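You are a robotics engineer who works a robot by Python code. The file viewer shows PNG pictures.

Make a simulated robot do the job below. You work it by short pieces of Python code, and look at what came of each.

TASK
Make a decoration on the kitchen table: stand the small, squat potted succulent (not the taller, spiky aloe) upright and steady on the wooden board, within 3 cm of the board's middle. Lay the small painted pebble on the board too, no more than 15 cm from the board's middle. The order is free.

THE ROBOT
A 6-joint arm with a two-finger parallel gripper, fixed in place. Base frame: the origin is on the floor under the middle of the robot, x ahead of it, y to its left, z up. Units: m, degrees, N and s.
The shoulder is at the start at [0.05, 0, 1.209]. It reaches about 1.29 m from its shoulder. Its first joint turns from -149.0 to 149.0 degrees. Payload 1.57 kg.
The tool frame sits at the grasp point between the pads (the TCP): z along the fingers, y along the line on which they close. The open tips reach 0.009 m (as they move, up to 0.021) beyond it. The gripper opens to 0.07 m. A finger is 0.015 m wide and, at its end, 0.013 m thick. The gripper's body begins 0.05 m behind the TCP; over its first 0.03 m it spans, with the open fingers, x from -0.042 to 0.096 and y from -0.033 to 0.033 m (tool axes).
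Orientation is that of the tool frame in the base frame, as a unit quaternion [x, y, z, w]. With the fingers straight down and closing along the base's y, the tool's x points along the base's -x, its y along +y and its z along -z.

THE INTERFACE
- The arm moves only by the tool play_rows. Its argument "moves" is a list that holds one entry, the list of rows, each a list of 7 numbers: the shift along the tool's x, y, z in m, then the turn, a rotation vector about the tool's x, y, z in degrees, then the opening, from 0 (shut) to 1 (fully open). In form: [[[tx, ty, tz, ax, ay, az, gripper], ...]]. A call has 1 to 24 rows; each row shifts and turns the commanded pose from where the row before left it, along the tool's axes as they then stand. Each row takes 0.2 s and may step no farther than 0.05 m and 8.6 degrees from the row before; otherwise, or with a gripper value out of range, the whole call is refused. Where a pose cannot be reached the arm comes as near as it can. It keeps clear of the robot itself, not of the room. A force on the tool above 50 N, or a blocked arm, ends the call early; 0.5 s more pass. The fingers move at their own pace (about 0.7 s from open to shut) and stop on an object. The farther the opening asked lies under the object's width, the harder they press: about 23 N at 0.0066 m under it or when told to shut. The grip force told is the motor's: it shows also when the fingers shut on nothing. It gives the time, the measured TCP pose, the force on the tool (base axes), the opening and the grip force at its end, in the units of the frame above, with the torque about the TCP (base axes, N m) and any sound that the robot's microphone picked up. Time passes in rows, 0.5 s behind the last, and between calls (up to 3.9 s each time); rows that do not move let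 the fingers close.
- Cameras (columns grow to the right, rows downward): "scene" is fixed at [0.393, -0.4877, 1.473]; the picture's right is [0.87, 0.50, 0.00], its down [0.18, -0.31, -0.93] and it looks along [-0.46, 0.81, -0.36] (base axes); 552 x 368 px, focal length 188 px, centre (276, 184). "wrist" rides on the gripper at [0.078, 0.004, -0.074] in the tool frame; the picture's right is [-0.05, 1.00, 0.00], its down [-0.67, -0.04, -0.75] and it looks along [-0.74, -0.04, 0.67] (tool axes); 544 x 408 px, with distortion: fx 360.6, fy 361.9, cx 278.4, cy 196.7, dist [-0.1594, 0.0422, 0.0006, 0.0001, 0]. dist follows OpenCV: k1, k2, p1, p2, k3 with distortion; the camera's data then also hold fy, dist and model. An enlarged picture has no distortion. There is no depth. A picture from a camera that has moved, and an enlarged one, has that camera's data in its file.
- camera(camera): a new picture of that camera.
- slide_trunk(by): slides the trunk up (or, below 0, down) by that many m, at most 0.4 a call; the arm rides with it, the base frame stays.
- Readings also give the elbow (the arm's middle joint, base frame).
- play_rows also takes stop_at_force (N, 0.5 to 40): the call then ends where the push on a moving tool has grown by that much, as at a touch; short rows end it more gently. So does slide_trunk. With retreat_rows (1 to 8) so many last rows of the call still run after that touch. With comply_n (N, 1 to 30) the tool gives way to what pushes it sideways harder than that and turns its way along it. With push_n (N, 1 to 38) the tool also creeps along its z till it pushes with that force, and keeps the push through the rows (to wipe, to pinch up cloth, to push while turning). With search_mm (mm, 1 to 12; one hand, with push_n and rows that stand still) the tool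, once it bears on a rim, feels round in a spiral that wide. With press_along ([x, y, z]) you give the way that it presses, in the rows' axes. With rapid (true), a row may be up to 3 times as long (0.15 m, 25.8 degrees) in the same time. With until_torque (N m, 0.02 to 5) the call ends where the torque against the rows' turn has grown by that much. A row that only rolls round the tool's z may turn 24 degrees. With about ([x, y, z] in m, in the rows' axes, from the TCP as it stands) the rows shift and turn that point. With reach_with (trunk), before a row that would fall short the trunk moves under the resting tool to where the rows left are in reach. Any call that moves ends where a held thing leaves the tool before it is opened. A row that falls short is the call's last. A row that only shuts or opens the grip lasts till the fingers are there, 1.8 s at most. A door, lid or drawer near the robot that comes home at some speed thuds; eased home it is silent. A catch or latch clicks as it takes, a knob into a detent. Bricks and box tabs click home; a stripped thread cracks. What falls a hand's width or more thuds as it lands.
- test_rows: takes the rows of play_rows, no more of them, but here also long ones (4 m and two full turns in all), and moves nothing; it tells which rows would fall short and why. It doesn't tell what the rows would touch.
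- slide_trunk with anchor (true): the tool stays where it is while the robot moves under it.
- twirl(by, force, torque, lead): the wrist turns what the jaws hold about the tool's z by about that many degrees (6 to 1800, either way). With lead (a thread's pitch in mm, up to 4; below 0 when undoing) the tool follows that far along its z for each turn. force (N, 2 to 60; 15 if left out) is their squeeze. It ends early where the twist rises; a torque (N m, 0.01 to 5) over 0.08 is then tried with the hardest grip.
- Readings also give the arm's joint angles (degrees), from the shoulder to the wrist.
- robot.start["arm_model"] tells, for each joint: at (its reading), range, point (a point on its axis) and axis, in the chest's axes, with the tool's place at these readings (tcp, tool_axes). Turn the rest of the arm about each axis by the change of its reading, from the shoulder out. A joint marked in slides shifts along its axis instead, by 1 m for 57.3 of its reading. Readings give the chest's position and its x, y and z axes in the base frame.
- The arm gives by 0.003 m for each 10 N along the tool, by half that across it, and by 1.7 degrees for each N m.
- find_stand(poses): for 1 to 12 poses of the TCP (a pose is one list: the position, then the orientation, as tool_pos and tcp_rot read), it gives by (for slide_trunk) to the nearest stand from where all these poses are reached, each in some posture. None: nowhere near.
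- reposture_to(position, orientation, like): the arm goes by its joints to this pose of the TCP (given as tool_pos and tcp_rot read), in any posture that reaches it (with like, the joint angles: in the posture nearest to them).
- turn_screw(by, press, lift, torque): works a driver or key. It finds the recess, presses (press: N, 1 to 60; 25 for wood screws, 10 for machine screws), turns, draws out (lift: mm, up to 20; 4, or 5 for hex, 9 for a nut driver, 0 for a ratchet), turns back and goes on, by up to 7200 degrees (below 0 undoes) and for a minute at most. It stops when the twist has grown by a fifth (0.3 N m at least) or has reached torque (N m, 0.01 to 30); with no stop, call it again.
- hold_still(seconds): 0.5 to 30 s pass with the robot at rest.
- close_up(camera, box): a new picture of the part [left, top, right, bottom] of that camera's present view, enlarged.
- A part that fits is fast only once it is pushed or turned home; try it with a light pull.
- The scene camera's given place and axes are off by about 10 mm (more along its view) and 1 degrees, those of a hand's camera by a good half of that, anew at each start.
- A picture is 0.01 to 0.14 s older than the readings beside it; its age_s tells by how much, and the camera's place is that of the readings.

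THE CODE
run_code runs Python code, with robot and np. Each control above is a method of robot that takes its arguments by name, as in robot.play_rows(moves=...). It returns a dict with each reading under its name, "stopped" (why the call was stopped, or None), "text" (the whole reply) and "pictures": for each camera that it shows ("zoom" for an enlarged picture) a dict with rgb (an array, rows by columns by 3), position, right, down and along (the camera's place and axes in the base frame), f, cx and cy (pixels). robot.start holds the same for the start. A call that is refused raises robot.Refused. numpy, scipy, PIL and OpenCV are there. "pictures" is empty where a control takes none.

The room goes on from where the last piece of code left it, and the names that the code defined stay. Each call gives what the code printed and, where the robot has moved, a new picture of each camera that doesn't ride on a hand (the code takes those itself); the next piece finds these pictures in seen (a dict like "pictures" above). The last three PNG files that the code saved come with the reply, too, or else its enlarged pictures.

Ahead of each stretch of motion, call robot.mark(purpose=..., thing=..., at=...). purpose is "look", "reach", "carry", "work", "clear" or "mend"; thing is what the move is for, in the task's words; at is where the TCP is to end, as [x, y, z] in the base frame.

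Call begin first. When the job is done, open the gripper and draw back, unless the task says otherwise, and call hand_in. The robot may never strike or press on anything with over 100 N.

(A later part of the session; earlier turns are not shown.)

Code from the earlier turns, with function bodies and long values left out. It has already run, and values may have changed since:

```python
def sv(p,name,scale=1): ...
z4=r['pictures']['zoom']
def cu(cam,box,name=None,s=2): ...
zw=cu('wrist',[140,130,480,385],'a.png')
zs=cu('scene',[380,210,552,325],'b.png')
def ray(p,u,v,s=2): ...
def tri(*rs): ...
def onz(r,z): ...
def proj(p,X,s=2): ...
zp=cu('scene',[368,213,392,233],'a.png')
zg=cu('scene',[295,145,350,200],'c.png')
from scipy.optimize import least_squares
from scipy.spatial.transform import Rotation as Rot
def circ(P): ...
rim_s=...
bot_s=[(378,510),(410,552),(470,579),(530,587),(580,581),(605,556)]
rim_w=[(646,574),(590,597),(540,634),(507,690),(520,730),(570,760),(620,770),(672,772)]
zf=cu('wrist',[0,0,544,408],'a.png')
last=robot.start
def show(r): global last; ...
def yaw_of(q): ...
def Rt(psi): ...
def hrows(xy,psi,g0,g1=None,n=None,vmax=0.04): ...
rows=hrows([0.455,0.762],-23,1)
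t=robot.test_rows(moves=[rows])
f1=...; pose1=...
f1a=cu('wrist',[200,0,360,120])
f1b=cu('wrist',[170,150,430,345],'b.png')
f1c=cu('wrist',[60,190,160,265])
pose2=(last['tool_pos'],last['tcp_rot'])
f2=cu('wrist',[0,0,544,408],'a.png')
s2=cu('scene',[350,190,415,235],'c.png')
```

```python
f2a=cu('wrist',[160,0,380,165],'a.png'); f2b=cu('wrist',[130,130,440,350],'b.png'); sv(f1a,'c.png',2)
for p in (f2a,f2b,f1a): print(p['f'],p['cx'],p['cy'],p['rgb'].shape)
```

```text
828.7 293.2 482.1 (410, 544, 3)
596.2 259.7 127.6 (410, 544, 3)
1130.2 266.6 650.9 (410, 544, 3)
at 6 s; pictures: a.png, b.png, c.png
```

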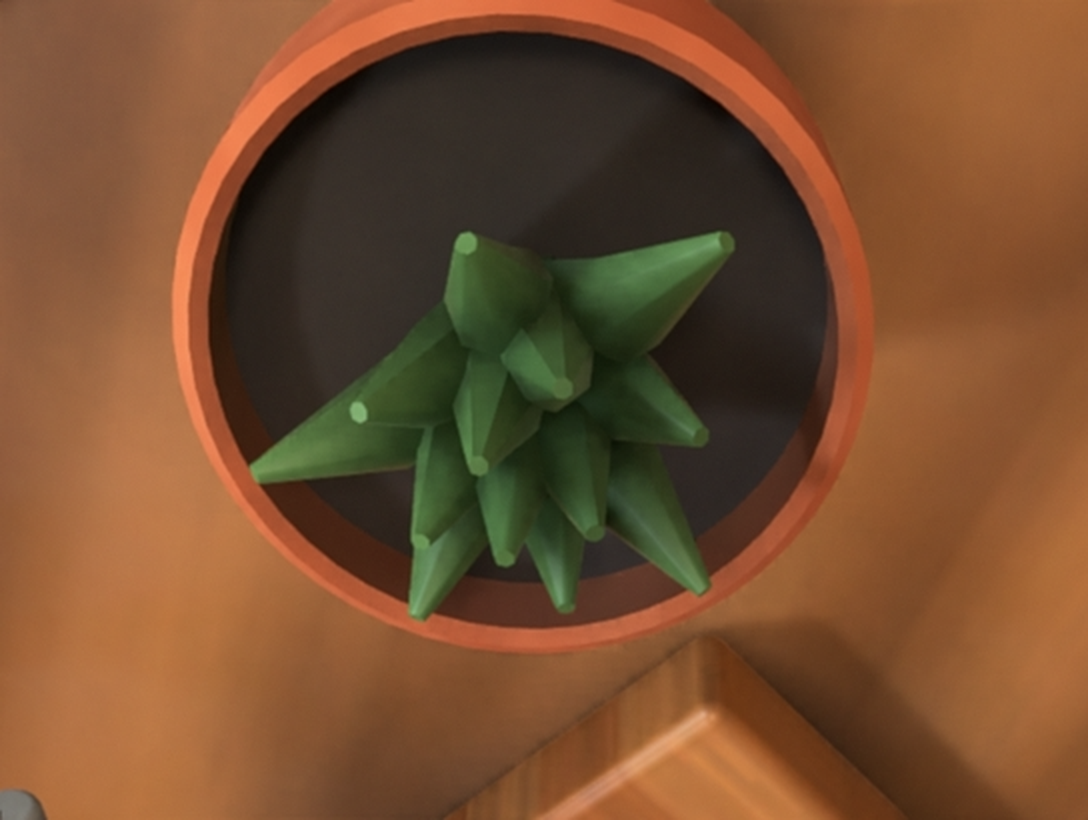

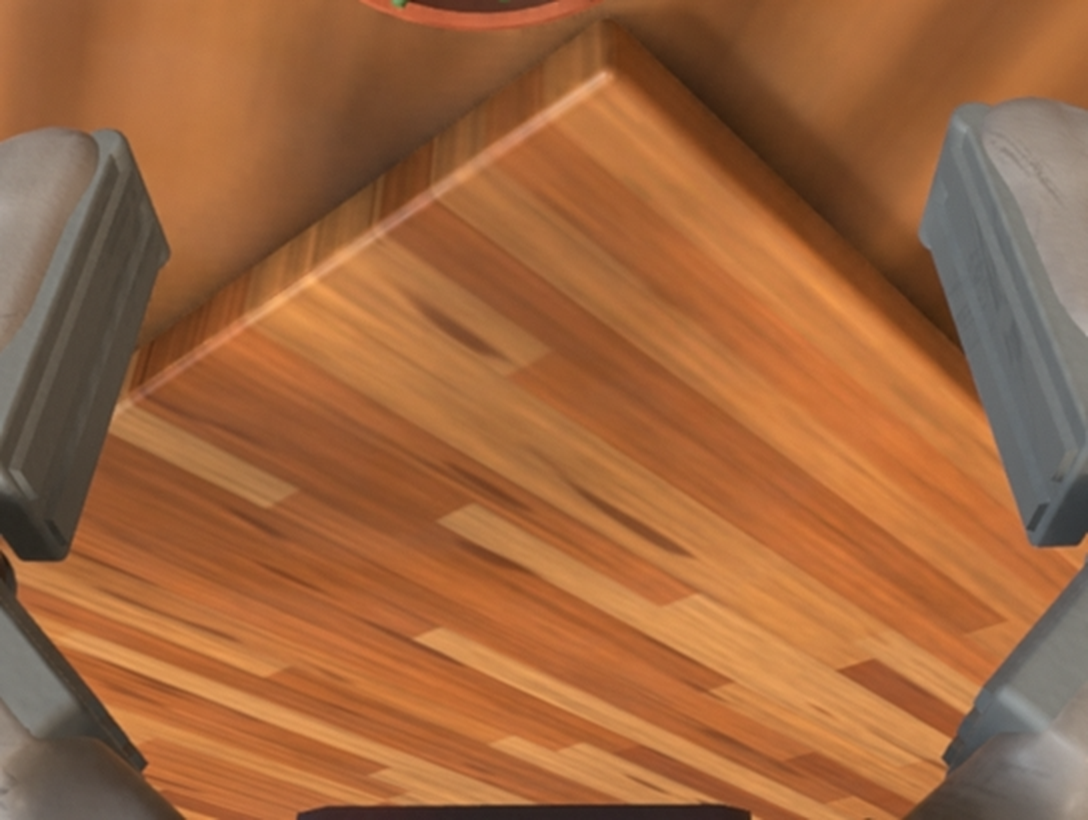

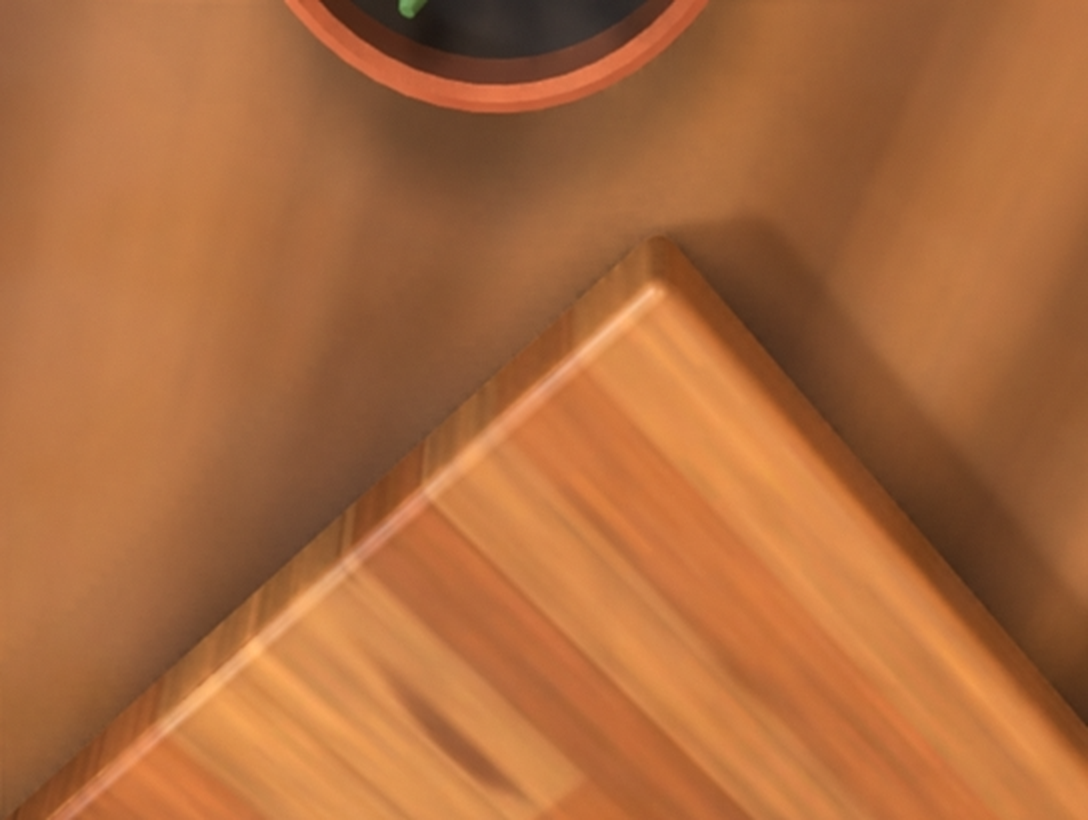

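```python
pose0=(robot.start['tool_pos'],robot.start['tcp_rot'])
for p in (zw,z4,zf): p['pose']=pose0
for p in (f1,f1a,f1b,f1c): p['pose']=pose1
for p in (f2,f2a,f2b): p['pose']=pose2
def corr(p,c):
    q=dict(p)
    if 'pose' in p:
        R=Rot.from_quat(p['pose'][1]).as_matrix()
        dR=Rot.from_rotvec(R@c[3:6]).as_matrix(); dp=R@c[:3]
    else:
        dR=Rot.from_rotvec(c[9:12]).as_matrix(); dp=c[6:9]
    q['position']=p['position']+dp
    for k in ('right','down','along'): q[k]=dR@p[k]
    return q
obs={ # name:(dz from board top or None,[(pic,u,v)])
'A':(-0.001,[(zw,797,374),(f1a,657,287),(f2a,711,712),(zp,902,586)]),
'B':(-0.001,[(zw,93,500),(f1,203,458),(f2,122,629),(zs,297,533)]),
'C':(-0.001,[(f2,982,645),(zs,586,189)]),
'D':(-0.001,[(f1b,404,691)]),
'P1':(0,[(f1b,411,56),(f2b,473,503),(zw,610,490),(zs,236,224)]),
'P2':(0,[(f1b,378,80),(f2b,438,521),(zw,587,493),(zs,240,234)]),
'P3':(0,[(f1b,379,227),(f2b,440,628),(zw,534,537),(zs,337,284)]),
'P4':(0,[(f1b,353,243),(f2b,414,637),(zw,516,539),(zs,341,295)]),
'P5':(0,[(f1b,249,39),(f2b,299,489),(zw,546,470),(zs,204,241)]),
'P6':(0,[(f1b,220,63),(f2b,269,507),(zw,524,474),(zs,209,250)]),
'P7':(0,[(f1b,797,268),(f2b,873,658),(zw,701,585),(zs,431,230)]),
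'P8':(0,[(f1b,761,286),(f2b,838,669),(zw,682,587),(zs,440,241)]),
'K':(0,[(f1b,953,266),(zw,766,596),(zs,449,205)]),
'P9':(0,[(f1b,447,386),(f2b,515,736),(zw,511,594)]),
'P10':(0,[(f1b,96,472),(zw,291,594),(zs,551,506)]),
'P11':(0,[(f1b,520,519),(zw,491,647),(zs,697,417)]),
'Ab':(None,[(f1a,658,236),(f2a,711,636),(zp,878,660)]),
}
rims=[(zp,rim_s),(z4,rim_w),(f1a,[(286,0),(340,59),(420,101),(495,113),(580,101),(660,54),(708,0)]),(f1,[(473,0),(623,0),(490,38),(605,37)]),
 (f2a,[(172,310),(186,405),(235,502),(320,585),(530,653),(640,637),(760,570),(842,470),(873,340),(186,220),(858,250)])]
sym=[(f2,(195,526),(954,513)),(f2b,(121,133),(957,108)),(f2b,(170,256),(920,234)),(f2b,(66,558),(1033,545)),(f2b,(146,766),(944,758)),(f2,(443,689),(678,687))]
fing=[(s2,pose2,(0,0.035,0.009),(597,341)),(zg,pose0,(0,0.035,0.009),(553,569))]
def W(pose,v): return np.array(pose[0])+Rot.from_quat(pose[1]).apply(v)
def BA(usegap=True,verbose=True):
    names=list(obs)
    x0=[*np.zeros(12),0.775,0.455,0.762,0.81,0.032]
    for n in names: x0+=list(onz(ray(*obs[n][1][0]),0.775))
    for s_ in sym: x0+=[0,0.035,-0.01]
    def res(x):
        c=x[:12]; r=[*(c[:3]/0.004),*(c[3:6]/0.008),*(c[6:9]/0.01),*(c[9:12]/0.015)]
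        cache={}
        def C(p):
            if id(p) not in cache: cache[id(p)]=corr(p,c)
            return cache[id(p)]
        k=17
        for n in names:
            X=x[k:k+3];k+=3
            if obs[n][0] is not None: r.append((X[2]-x[12]-obs[n][0])/0.0003)
            for p,u,v in obs[n][1]: r+=list((proj(C(p),X)-(u,v))/np.hypot(1.2,2*p['f']*0.001))
        for p,pts in rims:
            for uv in pts:
                X=onz(ray(C(p),*uv),x[15]); r.append((np.linalg.norm(X[:2]-x[13:15])-x[16])/(0.0015 if 'pose' not in p else 0.0005))
        for i,(p,l,rr) in enumerate(sym):
            v=x[k:k+3];k+=3
            r+=list((proj(C(p),W(p['pose'],v*[1,-1,1]))-l)/3); r+=list((proj(C(p),W(p['pose'],v))-rr)/3)
            r.append(v[0]/0.05)
            if usegap and i in(1,2): r+= [(v[0]-(0.0075 if i==1 else -0.0075))/0.002]
        for p,po,v,uv in fing: r+=list((proj(C(p),W(po,v))-uv)/4)
        return np.array(r)
    s=least_squares(res,x0,loss='soft_l1',x_scale=0.01)
    x=s.x; sd=np.sqrt(np.diag(np.linalg.inv(s.jac.T@s.jac)))
    P={n:x[17+3*i:20+3*i] for i,n in enumerate(names)}
    if verbose:
        print('rms',np.sqrt(np.mean(s.fun**2)),np.abs(s.fun).max()); print('cam',x[:12],'\nsd',sd[:12]); print('zb,pot',x[12:17],sd[12:17])
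        print({n:P[n] for n in names if not n.startswith('P')}); print('mid',(P['A']+P['B']+P['C']+P['D'])/4)
        print('sym',x[17+3*len(names):].reshape(-1,3))
    return x,P
x,P=BA(False); x,P=BA(True)
print([np.linalg.norm(P[a]-P[b]) for a,b in ('AB','CD','AC','BD','AD','BC')])
print('pot in tool',Rot.from_quat(pose2[1]).inv().apply(x[13:16]-pose2[0]))
```

```text
rms 0.620422266010248 2.573306266508869
cam [-0.0028 -0.0012  0.0057  0.015   0.0078 -0.0011 -0.0013  0.0092  0.0061
 -0.0174 -0.013   0.009 ] 
sd [0.0016 0.001  0.0018 0.0011 0.0008 0.0014 0.0052 0.0038 0.0047 0.0037
 0.0027 0.0035]
zb,pot [0.7675 0.4516 0.754  0.8003 0.0314] [0.0018 0.0013 0.0012 0.0017 0.0002]
{'A': array([0.5213, 0.7446, 0.7662]), 'B': array([0.6532, 0.3132, 0.7665]), 'C': array([0.9272, 0.8673, 0.7664]), 'D': array([1.0614, 0.4362, 0.7665]), 'K': array([0.815 , 0.7795, 0.7674]), 'Ab': array([0.522 , 0.7449, 0.7483])}
mid [0.7908 0.5903 0.7664]
sym [[ 0.0101  0.0451 -0.0298]
 [ 0.012   0.0334  0.003 ]
 [-0.0028  0.0334  0.0032]
 [-0.0072  0.0368 -0.0245]
 [-0.0064  0.0266 -0.0404]
 [ 0.0134  0.011  -0.0498]]
rms 0.618087741685485 2.5736072790754085
cam [-0.0027 -0.001   0.0058  0.015   0.0077 -0.0011 -0.0014  0.0092  0.0061
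 -0.0175 -0.013   0.009 ] 
sd [0.0016 0.0002 0.0017 0.0011 0.0008 0.0013 0.0052 0.0038 0.0047 0.0037
 0.0027 0.0035]
zb,pot [0.7674 0.4517 0.7543 0.8002 0.0314] [0.0018 0.0013 0.0007 0.0017 0.0002]
{'A': array([0.5213, 0.7448, 0.7661]), 'B': array([0.6533, 0.3134, 0.7664]), 'C': array([0.9274, 0.8675, 0.7663]), 'D': array([1.0615, 0.4363, 0.7664]), 'K': array([0.8151, 0.7797, 0.7673]), 'Ab': array([0.522 , 0.7451, 0.7482])}
mid [0.7909 0.5905 0.7663]
sym [[ 0.0059  0.048  -0.0271]
 [ 0.0076  0.0357  0.0082]
 [-0.0075  0.0355  0.0077]
 [-0.0125  0.0392 -0.0216]
 [-0.0117  0.0283 -0.0385]
 [ 0.0094  0.0117 -0.0484]]
[np.float64(0.4511426261618775), np.float64(0.45157415506100906), np.float64(0.424196131681326), np.float64(0.42634511195096547), np.float64(0.6220463644167434), np.float64(0.6182352901738879)]
pot in tool [ 0.0004 -0.0081  0.072 ]
at 6 s; pictures: none, as the robot has not moved
```

```python
cc=x[:12].copy(); pot=x[13:16].copy(); zb=x[12]; mid=(P['A']+P['B']+P['C']+P['D'])/4
for a,b in (((460,208),(465,243)),((660,252),(419,610)),((503,289),(256,473)),((580,207),(478,465)),((530,197),(562,387))):
    print(tri(ray(corr(zp,cc),*a),ray(corr(f2a,cc),*b)))
robot.mark(purpose='reach',thing='small potted succulent',at=[float(pot[0]),float(pot[1]),0.794])
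show(robot.play_rows(moves=[hrows(pot[:2],None,1,n=2)]))
pose3=(last['tool_pos'],last['tcp_rot'])
print('pot in tool',Rot.from_quat(pose3[1]).inv().apply(pot-pose3[0]))
f3a=cu('wrist',[160,0,400,180],'a.png'); f3a['pose']=pose3
```

```text
(array([0.4333, 0.7596, 0.8162]), [0.0002, 0.0002])
(array([0.4631, 0.7426, 0.8234]), [0.0058, 0.0058])
(array([0.4432, 0.7334, 0.8149]), [0.0001, 0.0001])
(array([0.4502, 0.7542, 0.824 ]), [0.0037, 0.0037])
(array([0.4448, 0.7623, 0.821 ]), [0.0003, 0.0003])
time_s: 6.7
tool_pos: [0.4524, 0.7542, 0.8729]
tcp_rot: [0.198, 0.98, -0.001, 0.0]
contact_force: [-0.3, -0.3, 0.1]
moment: [-0.01, 0.0, -0.01]
grip_width: 0.0695
gripper_force: 0.1
joint angles: [-62.0, 0.0, 10.8, 10.8, -0.1, -90.1, 84.8]
elbow: [0.4077, 0.668, 1.0586]
joints allow a turn about the tool's z of: [80.0, -250.0]
trunk travel left (down, up): [-0.554, 0.416]
chest position: [0.0003, -0.0003, 1.0589]
chest axes: [[1.0, 0.0, 0.0001], [0.0, 1.0, -0.0001], [-0.0001, 0.0001, 1.0]]
pot in tool [ 0.0007 -0.0001  0.0727]
at 7 s; pictures: scene, a.png
```

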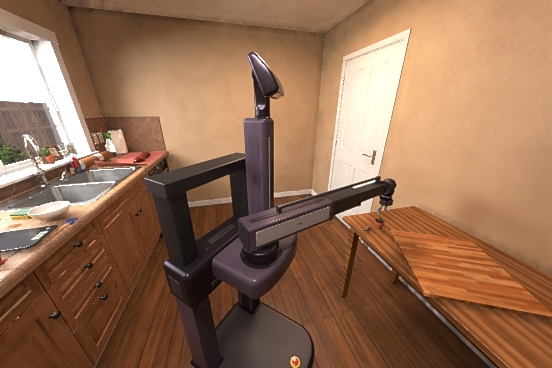

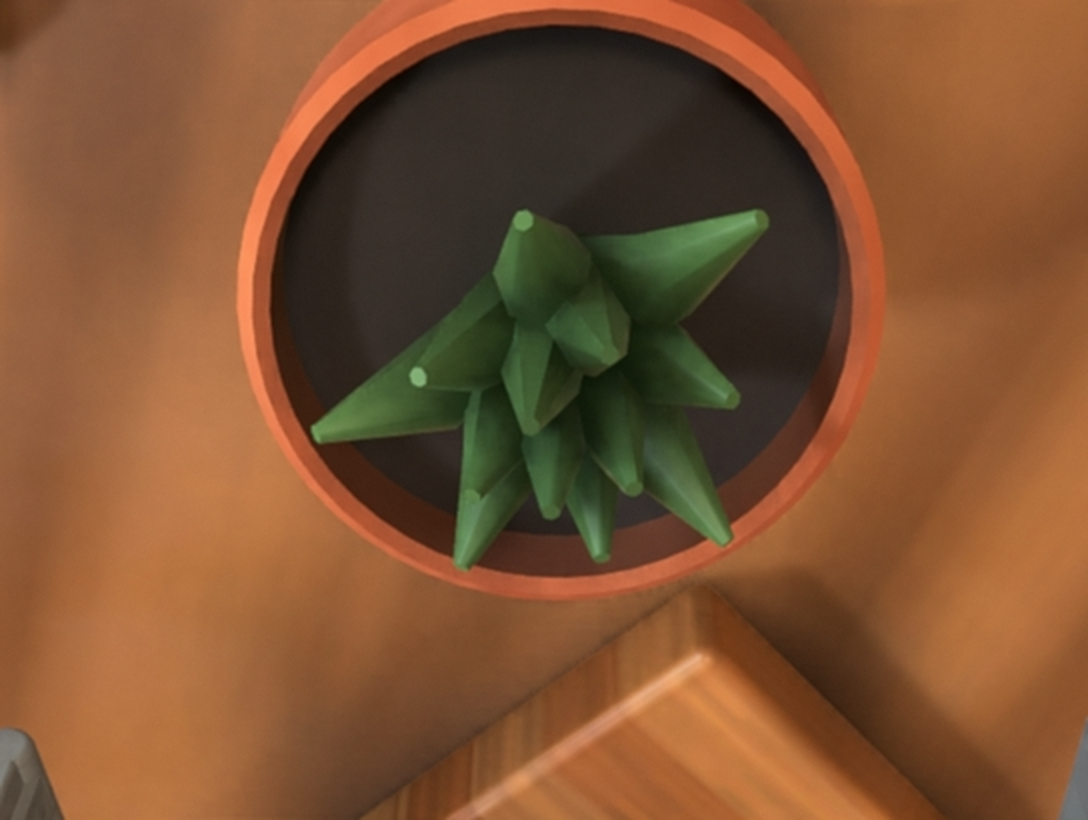

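```python
print(circ([onz(ray(corr(f3a,cc),*uv),pot[2]) for uv in [(237,290),(885,300),(560,600),(300,474),(820,477),(860,182),(263,178)]]))
show(robot.slide_trunk(by=-0.081,stop_at_force=5))
pose4=(last['tool_pos'],last['tcp_rot'])
f4=cu('wrist',[0,0,544,408],'a.png'); f4['pose']=pose4
s4=cu('scene',[355,200,410,238],'b.png')
```

```text
(array([0.4525, 0.7541, 0.0314]), np.float64(0.00015313475831260637))
time_s: 12.2
tool_pos: [0.453, 0.7549, 0.791]
tcp_rot: [0.198, 0.98, -0.001, 0.0]
contact_force: [-0.1, -0.4, -0.4]
moment: [-0.02, 0.03, -0.03]
grip_width: 0.0695
gripper_force: 0.0
joint angles: [-62.0, 0.0, 10.8, 10.8, -0.1, -90.1, 84.8]
elbow: [0.4042, 0.6659, 0.9771]
trunk travel left (down, up): [-0.473, 0.497]
chest position: [-0.0, 0.0001, 0.9772]
chest axes: [[1.0, 0.0, 0.0001], [0.0, 1.0, -0.0001], [-0.0001, 0.0001, 1.0]]
at 12 s; pictures: scene, a.png, b.png
```

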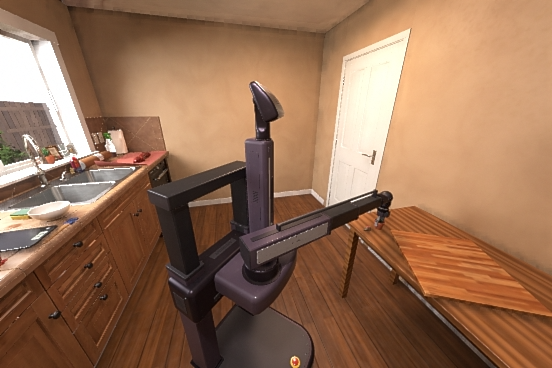

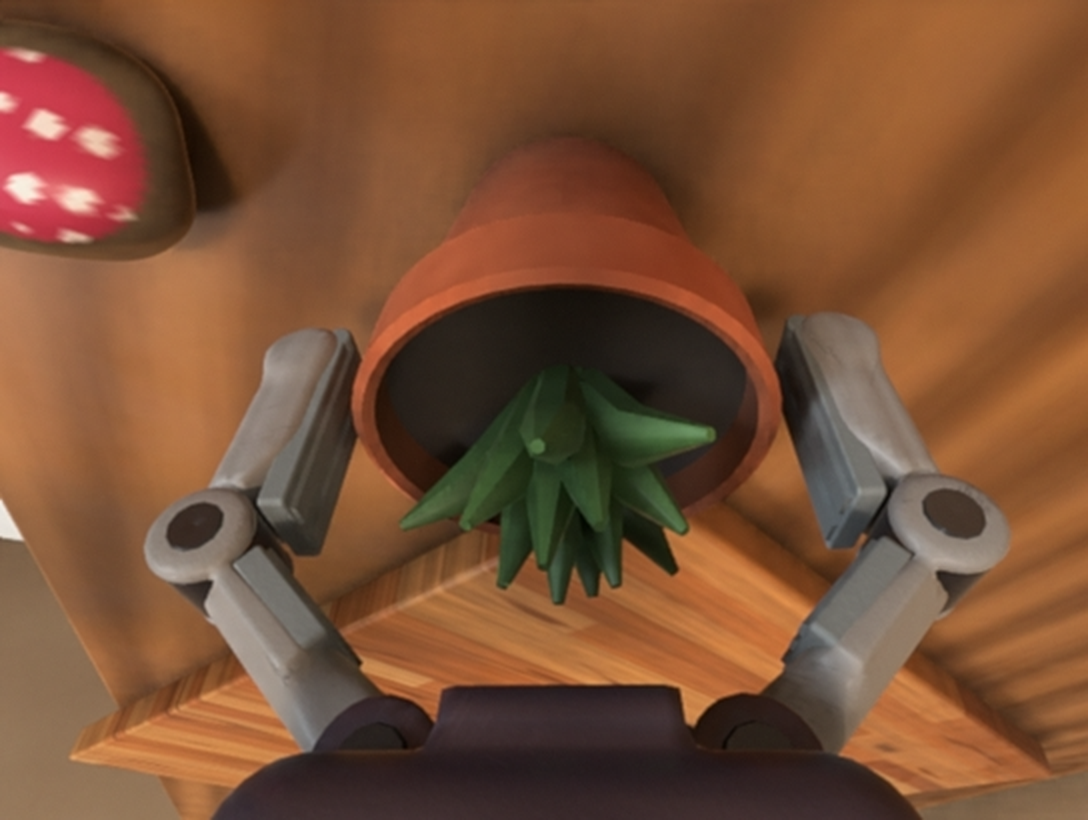

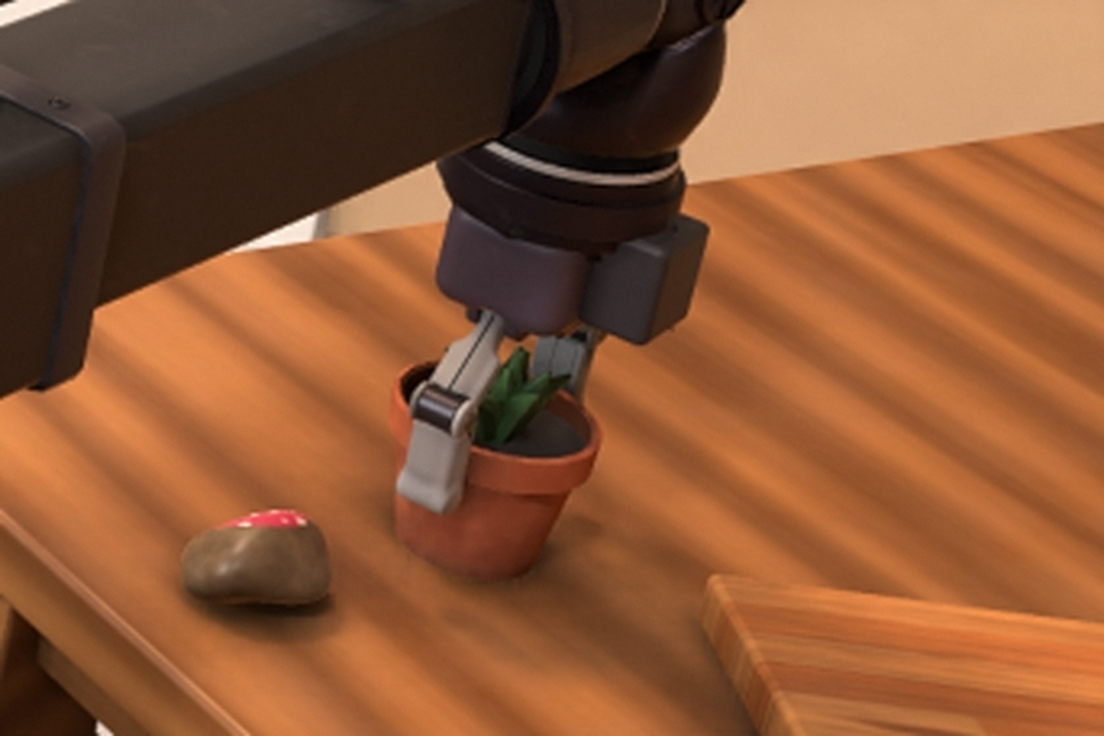

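```python
print(circ([onz(ray(corr(f4,cc),*uv),pot[2]) for uv in [(352,400),(782,402),(378,462),(415,499),(755,466),(715,505)]]))
f4p=cu('wrist',[0,0,120,130]); f4p['pose']=pose4
show(robot.play_rows(moves=[[[0,0,0,0,0,0,0.79]]]))
zgrip=last['tool_pos'][2]
if 0.056<last['grip_width']<0.066 and last['gripper_force']>8:
    robot.mark(purpose='carry',thing='small potted succulent',at=[float(mid[0]),float(mid[1]),0.81])
    show(robot.slide_trunk(by=0.075))
pose5=(last['tool_pos'],last['tcp_rot'])
f5=cu('wrist',[0,0,544,408],'a.png'); f5['pose']=pose5
s5=cu('scene',[350,192,416,238],'b.png')
```

```text
(array([0.4537, 0.755 , 0.0317]), np.float64(0.000517357397589565))
time_s: 13.4
tool_pos: [0.4529, 0.7549, 0.7914]
tcp_rot: [0.198, 0.98, -0.001, 0.0]
contact_force: [0.7, 0.6, 4.5]
mean force: [0.35, -0.02, 2.44]
moment: [0.02, -0.01, -0.02]
grip_width: 0.06
gripper_force: 13.4
joint angles: [-62.0, 0.0, 10.8, 10.8, -0.1, -90.1, 84.8]
elbow: [0.4042, 0.6659, 0.9771]
joints allow a turn about the tool's z of: [80.0, -250.0]
trunk travel left (down, up): [-0.473, 0.497]
chest position: [-0.0001, -0.0002, 0.9773]
chest axes: [[1.0, 0.0, 0.0003], [0.0, 1.0, 0.0002], [-0.0003, -0.0002, 1.0]]
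time_s: 14.9
tool_pos: [0.4505, 0.7563, 0.8654]
tcp_rot: [0.198, 0.98, -0.001, 0.0]
contact_force: [-0.7, -0.4, -1.3]
moment: [0.0, 0.03, 0.0]
grip_width: 0.06
gripper_force: 13.8
joint angles: [-62.0, 0.0, 10.8, 10.8, -0.1, -90.1, 84.8]
elbow: [0.4038, 0.6683, 1.0548]
trunk travel left (down, up): [-0.548, 0.422]
chest position: [-0.0005, 0.0002, 1.0535]
chest axes: [[1.0, 0.0, 0.0], [0.0, 1.0, -0.0002], [0.0, 0.0002, 1.0]]
at 15 s; pictures: scene, a.png, b.png
```

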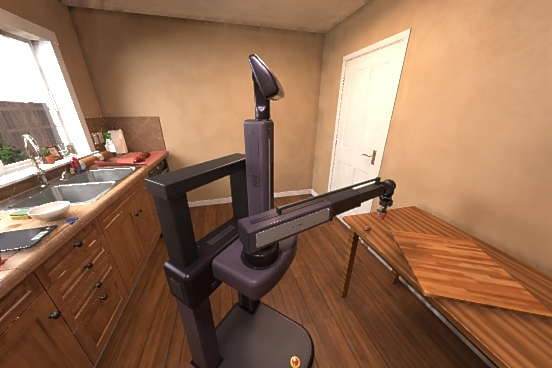

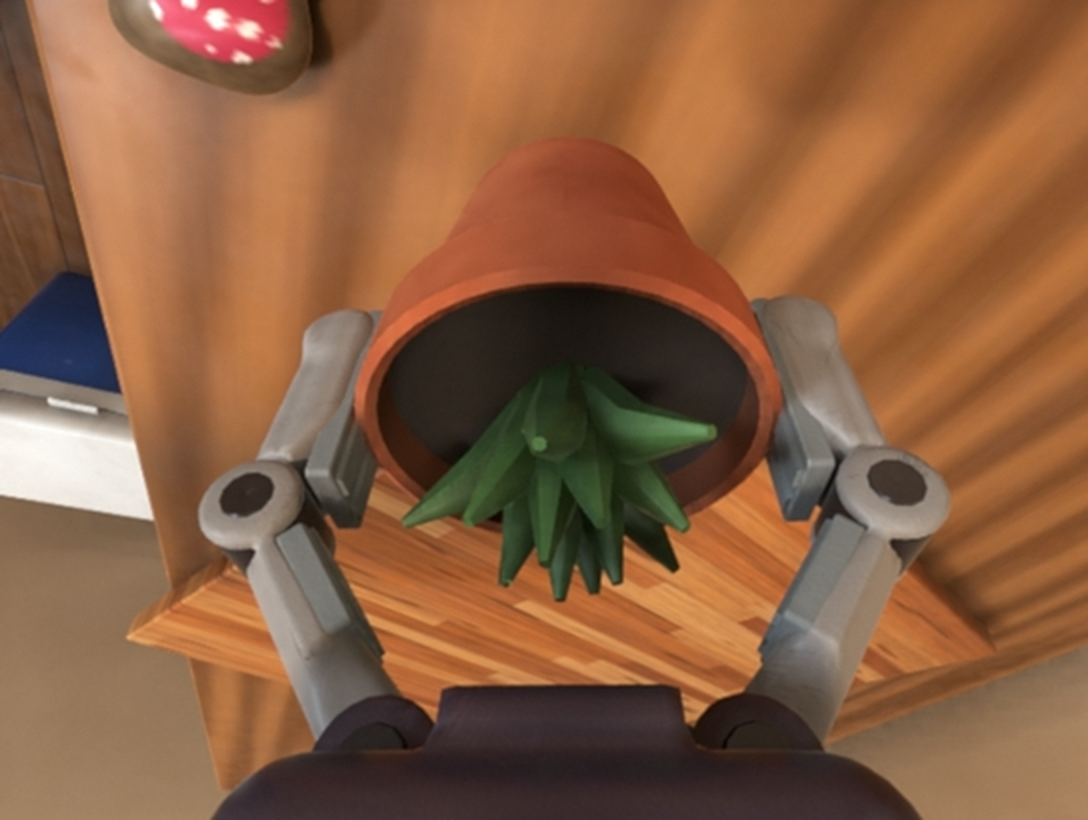

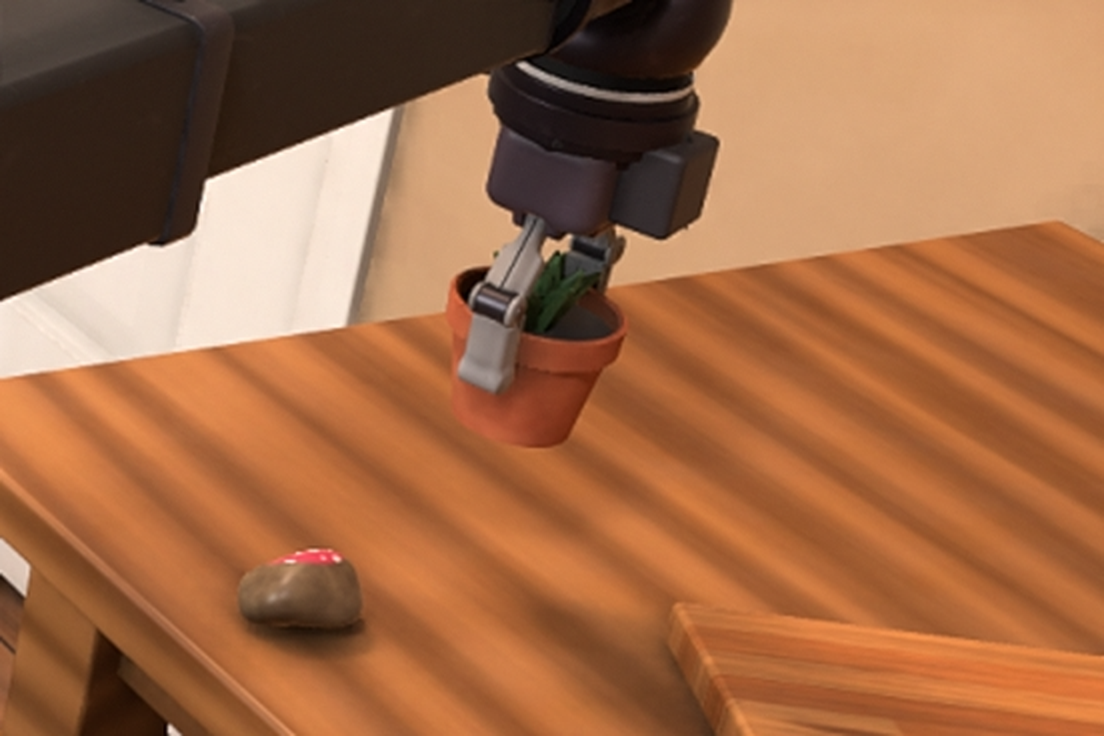

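```python
rows=hrows(mid[:2],None,0.79,vmax=0.036)
t=robot.test_rows(moves=[rows]); print(t['text'])
if 'would fall short' not in t['text']:
    show(robot.play_rows(moves=[rows]))
pose6=(last['tool_pos'],last['tcp_rot'])
f6=cu('wrist',[0,0,544,408],'a.png'); f6['pose']=pose6
s6=cu('scene',[380,200,552,315],'b.png')
for n in P: print(n,proj(corr(f6,cc),P[n]))
```

```text
every row is in reach
time_s: 18.3
tool_pos: [0.7924, 0.5899, 0.8668]
tcp_rot: [0.198, 0.98, -0.001, 0.0]
contact_force: [1.1, -0.9, -1.5]
moment: [-0.03, -0.01, 0.01]
grip_width: 0.06
gripper_force: 13.5
joint angles: [-38.4, 0.0, 13.4, 13.4, -0.1, -90.0, 61.2]
elbow: [0.7136, 0.5281, 1.0511]
joints allow a turn about the tool's z of: [110.0, -230.0]
trunk travel left (down, up): [-0.548, 0.422]
chest position: [-0.0003, 0.0001, 1.0535]
chest axes: [[1.0, 0.0, -0.0001], [0.0, 1.0, -0.0001], [0.0001, 0.0001, 1.0]]
A [ 307.8009 3211.899 ]
B [-588.3412   93.729 ]
C [1748.6096  133.1977]
D [530.3448 607.9174]
P1 [  501.2077 -1861.9573]
P2 [  392.6556 -1505.4669]
P3 [ 455.9365 -330.3506]
P4 [ 410.1099 -264.3913]
P5 [ -165.9824 -2120.11  ]
P6 [ -185.9432 -1706.4021]
P7 [1226.1456 -178.328 ]
P8 [1138.0226 -114.9886]
K [1530.7515 -195.2651]
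P9 [581.4417 177.5874]
P10 [164.5535 342.6579]
P11 [655.3035 414.0836]
Ab [ 234.8538 4065.2426]
at 18 s; pictures: scene, a.png, b.png
```

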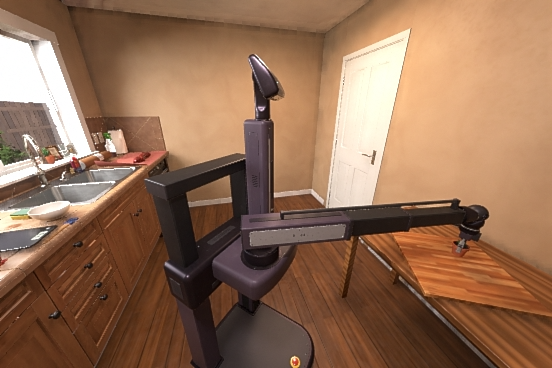

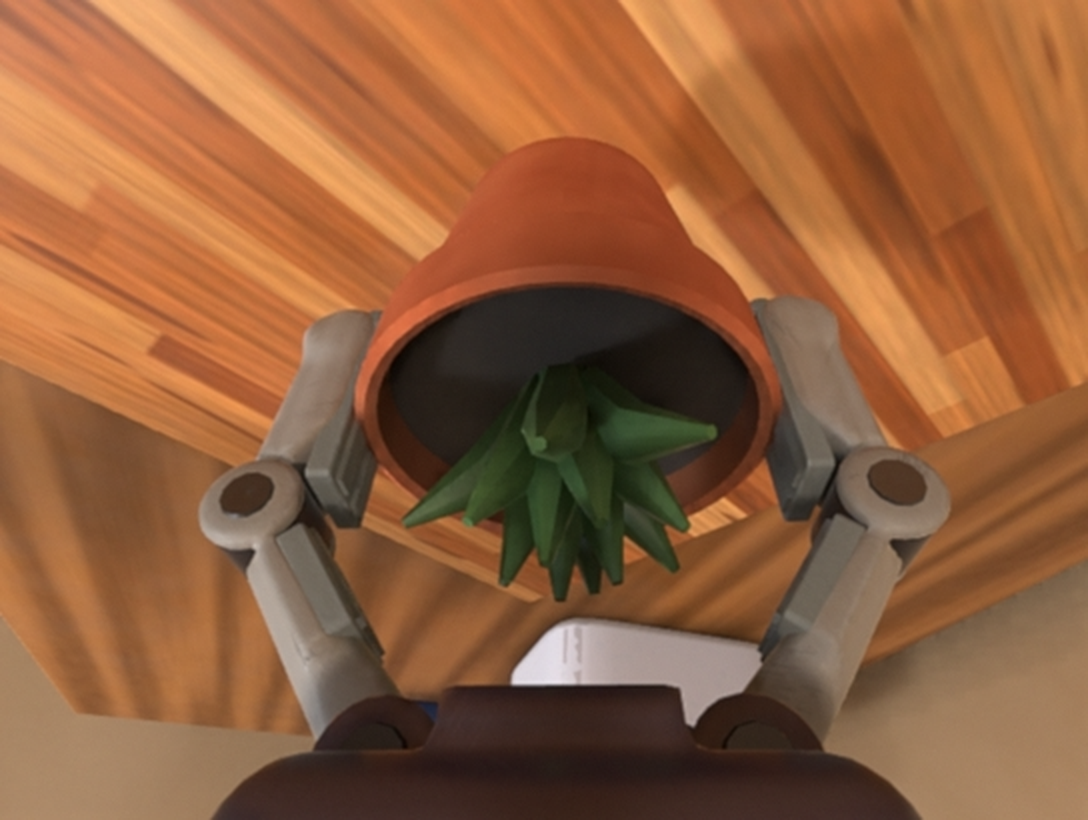

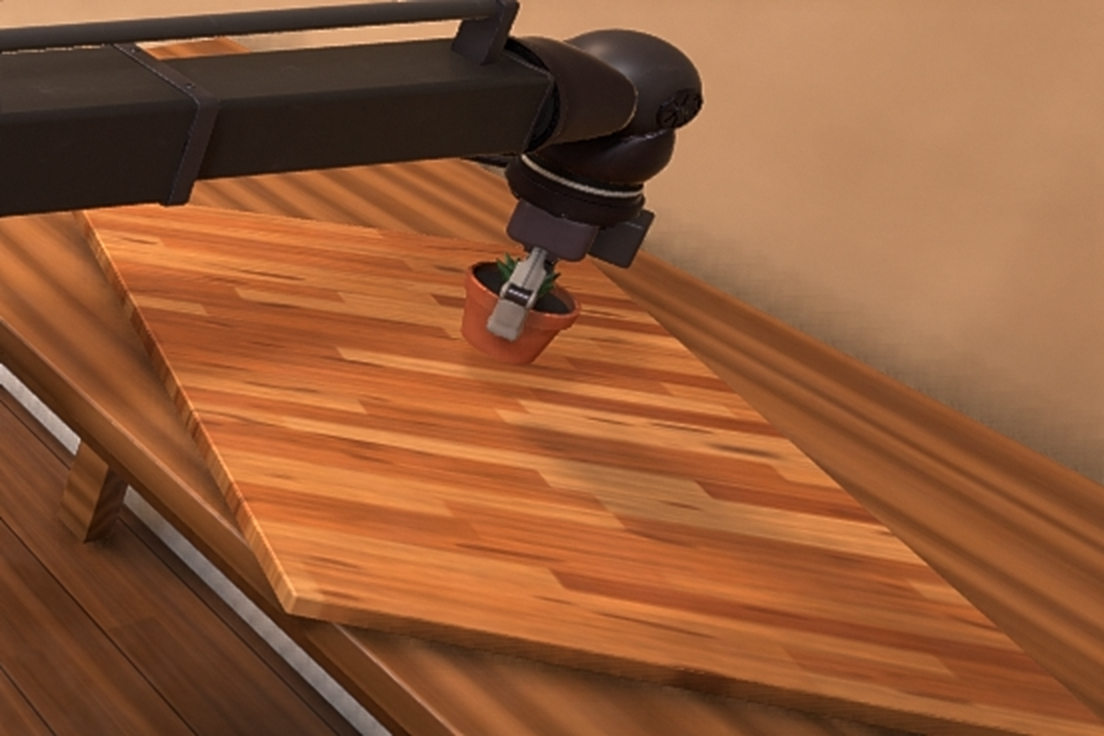

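```python
show(robot.slide_trunk(by=-0.0575,stop_at_force=3))
pose7=(last['tool_pos'],last['tcp_rot'])
f7=cu('wrist',[0,0,544,408],'a.png'); f7['pose']=pose7
s7=cu('scene',[420,232,492,280],'b.png')
```

```text
time_s: 22.5
tool_pos: [0.7934, 0.5898, 0.8127]
tcp_rot: [0.198, 0.98, -0.001, 0.0]
contact_force: [-0.1, -0.2, -1.4]
moment: [-0.04, 0.02, 0.02]
grip_width: 0.06
gripper_force: 13.5
joint angles: [-38.5, 0.0, 13.4, 13.4, -0.1, -90.0, 61.3]
elbow: [0.715, 0.5276, 0.996]
trunk travel left (down, up): [-0.493, 0.477]
chest position: [0.0007, -0.0006, 0.9982]
chest axes: [[1.0, 0.0, 0.0], [0.0, 1.0, -0.0001], [0.0, 0.0001, 1.0]]
stopped: the force on the tool changed by as much as was asked; the commanded pose is now the measured one
at 22 s; pictures: scene, a.png, b.png
```

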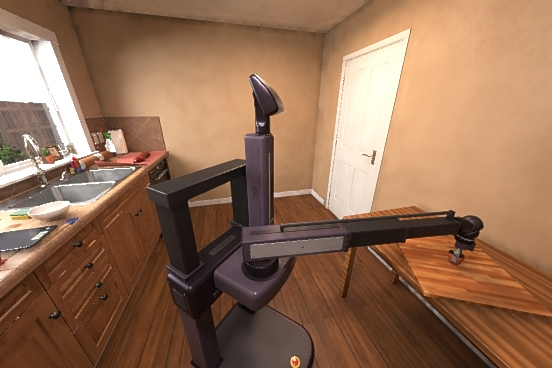

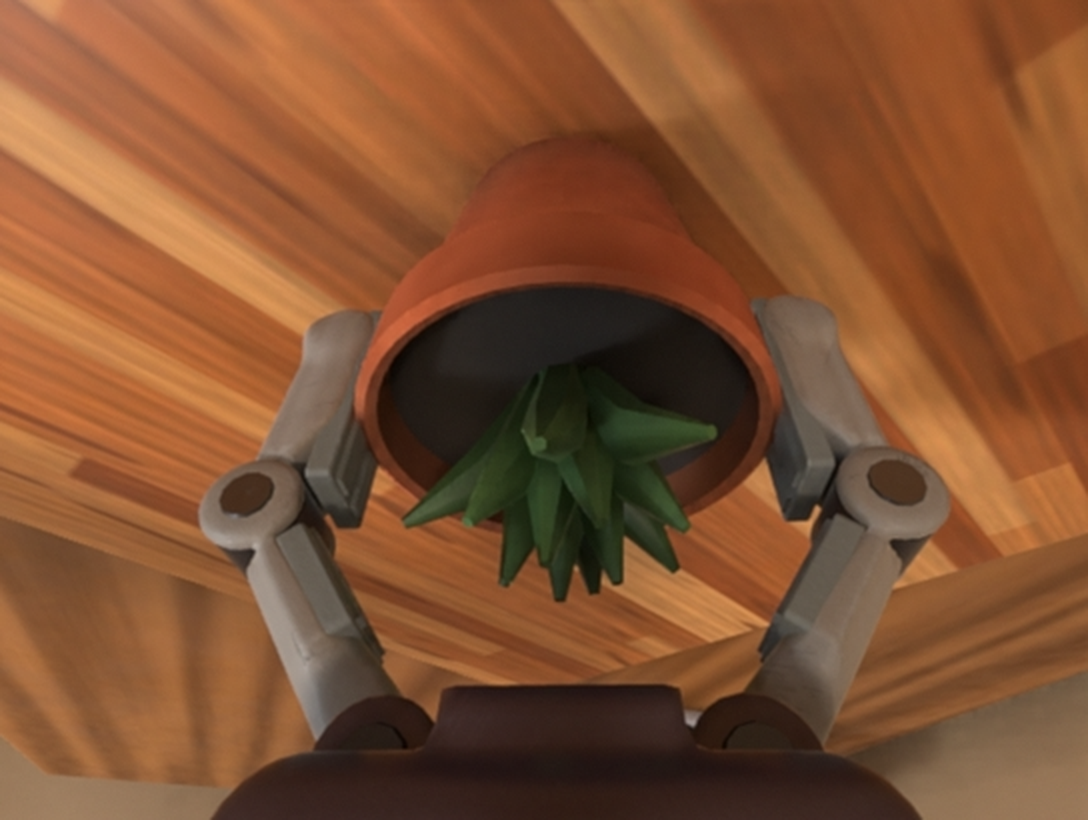

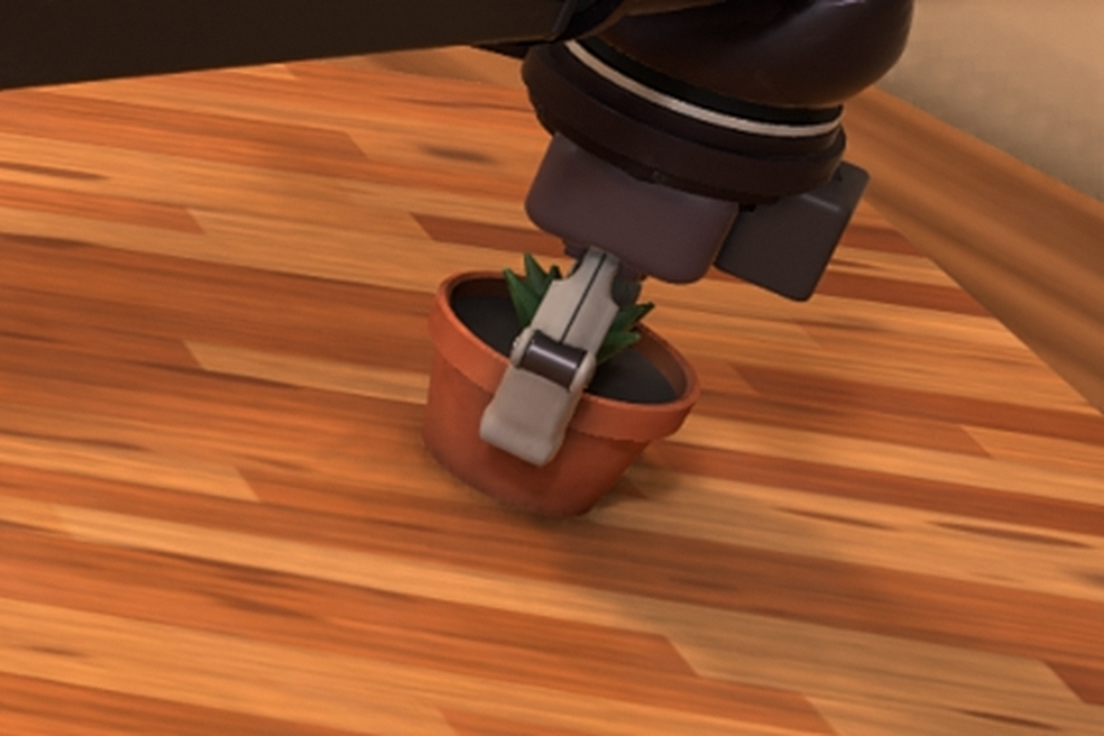

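```python
robot.mark(purpose='clear',thing='small potted succulent',at=[0.793,0.590,0.885])
show(robot.play_rows(moves=[[[0,0,0,0,0,0,1.0]]]))
if last['grip_width']>0.068:
    show(robot.slide_trunk(by=0.073))
pose8=(last['tool_pos'],last['tcp_rot'])
f8=cu('wrist',[0,0,544,408],'a.png'); f8['pose']=pose8
s8=cu('scene',[420,228,492,276],'b.png')
sv(f4p,'c.png',2)
```

```text
time_s: 23.0
tool_pos: [0.7933, 0.5899, 0.8128]
tcp_rot: [0.198, 0.98, -0.001, 0.0]
contact_force: [-0.9, 0.9, -0.2]
mean force: [-0.04, -0.23, -0.27]
moment: [0.0, 0.01, 0.01]
grip_width: 0.0699
gripper_force: 0.0
joint angles: [-38.5, 0.0, 13.4, 13.4, -0.1, -90.0, 61.3]
elbow: [0.7157, 0.5279, 0.997]
joints allow a turn about the tool's z of: [110.0, -230.0]
trunk travel left (down, up): [-0.493, 0.477]
chest position: [0.0007, -0.0006, 0.9983]
chest axes: [[1.0, 0.0, 0.0], [0.0, 1.0, -0.0001], [0.0, 0.0001, 1.0]]
time_s: 24.4
tool_pos: [0.7935, 0.5896, 0.8847]
tcp_rot: [0.198, 0.98, -0.001, 0.0]
contact_force: [0.6, 0.3, -0.2]
moment: [0.01, 0.01, -0.01]
grip_width: 0.0699
gripper_force: 0.1
joint angles: [-38.5, 0.0, 13.4, 13.4, -0.1, -90.0, 61.3]
elbow: [0.7155, 0.5315, 1.0678]
trunk travel left (down, up): [-0.566, 0.404]
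chest position: [-0.0006, -0.0006, 1.0708]
chest axes: [[1.0, 0.0, 0.0], [0.0, 1.0, -0.0001], [0.0, 0.0001, 1.0]]
at 24 s; pictures: scene, a.png, b.png, c.png
```

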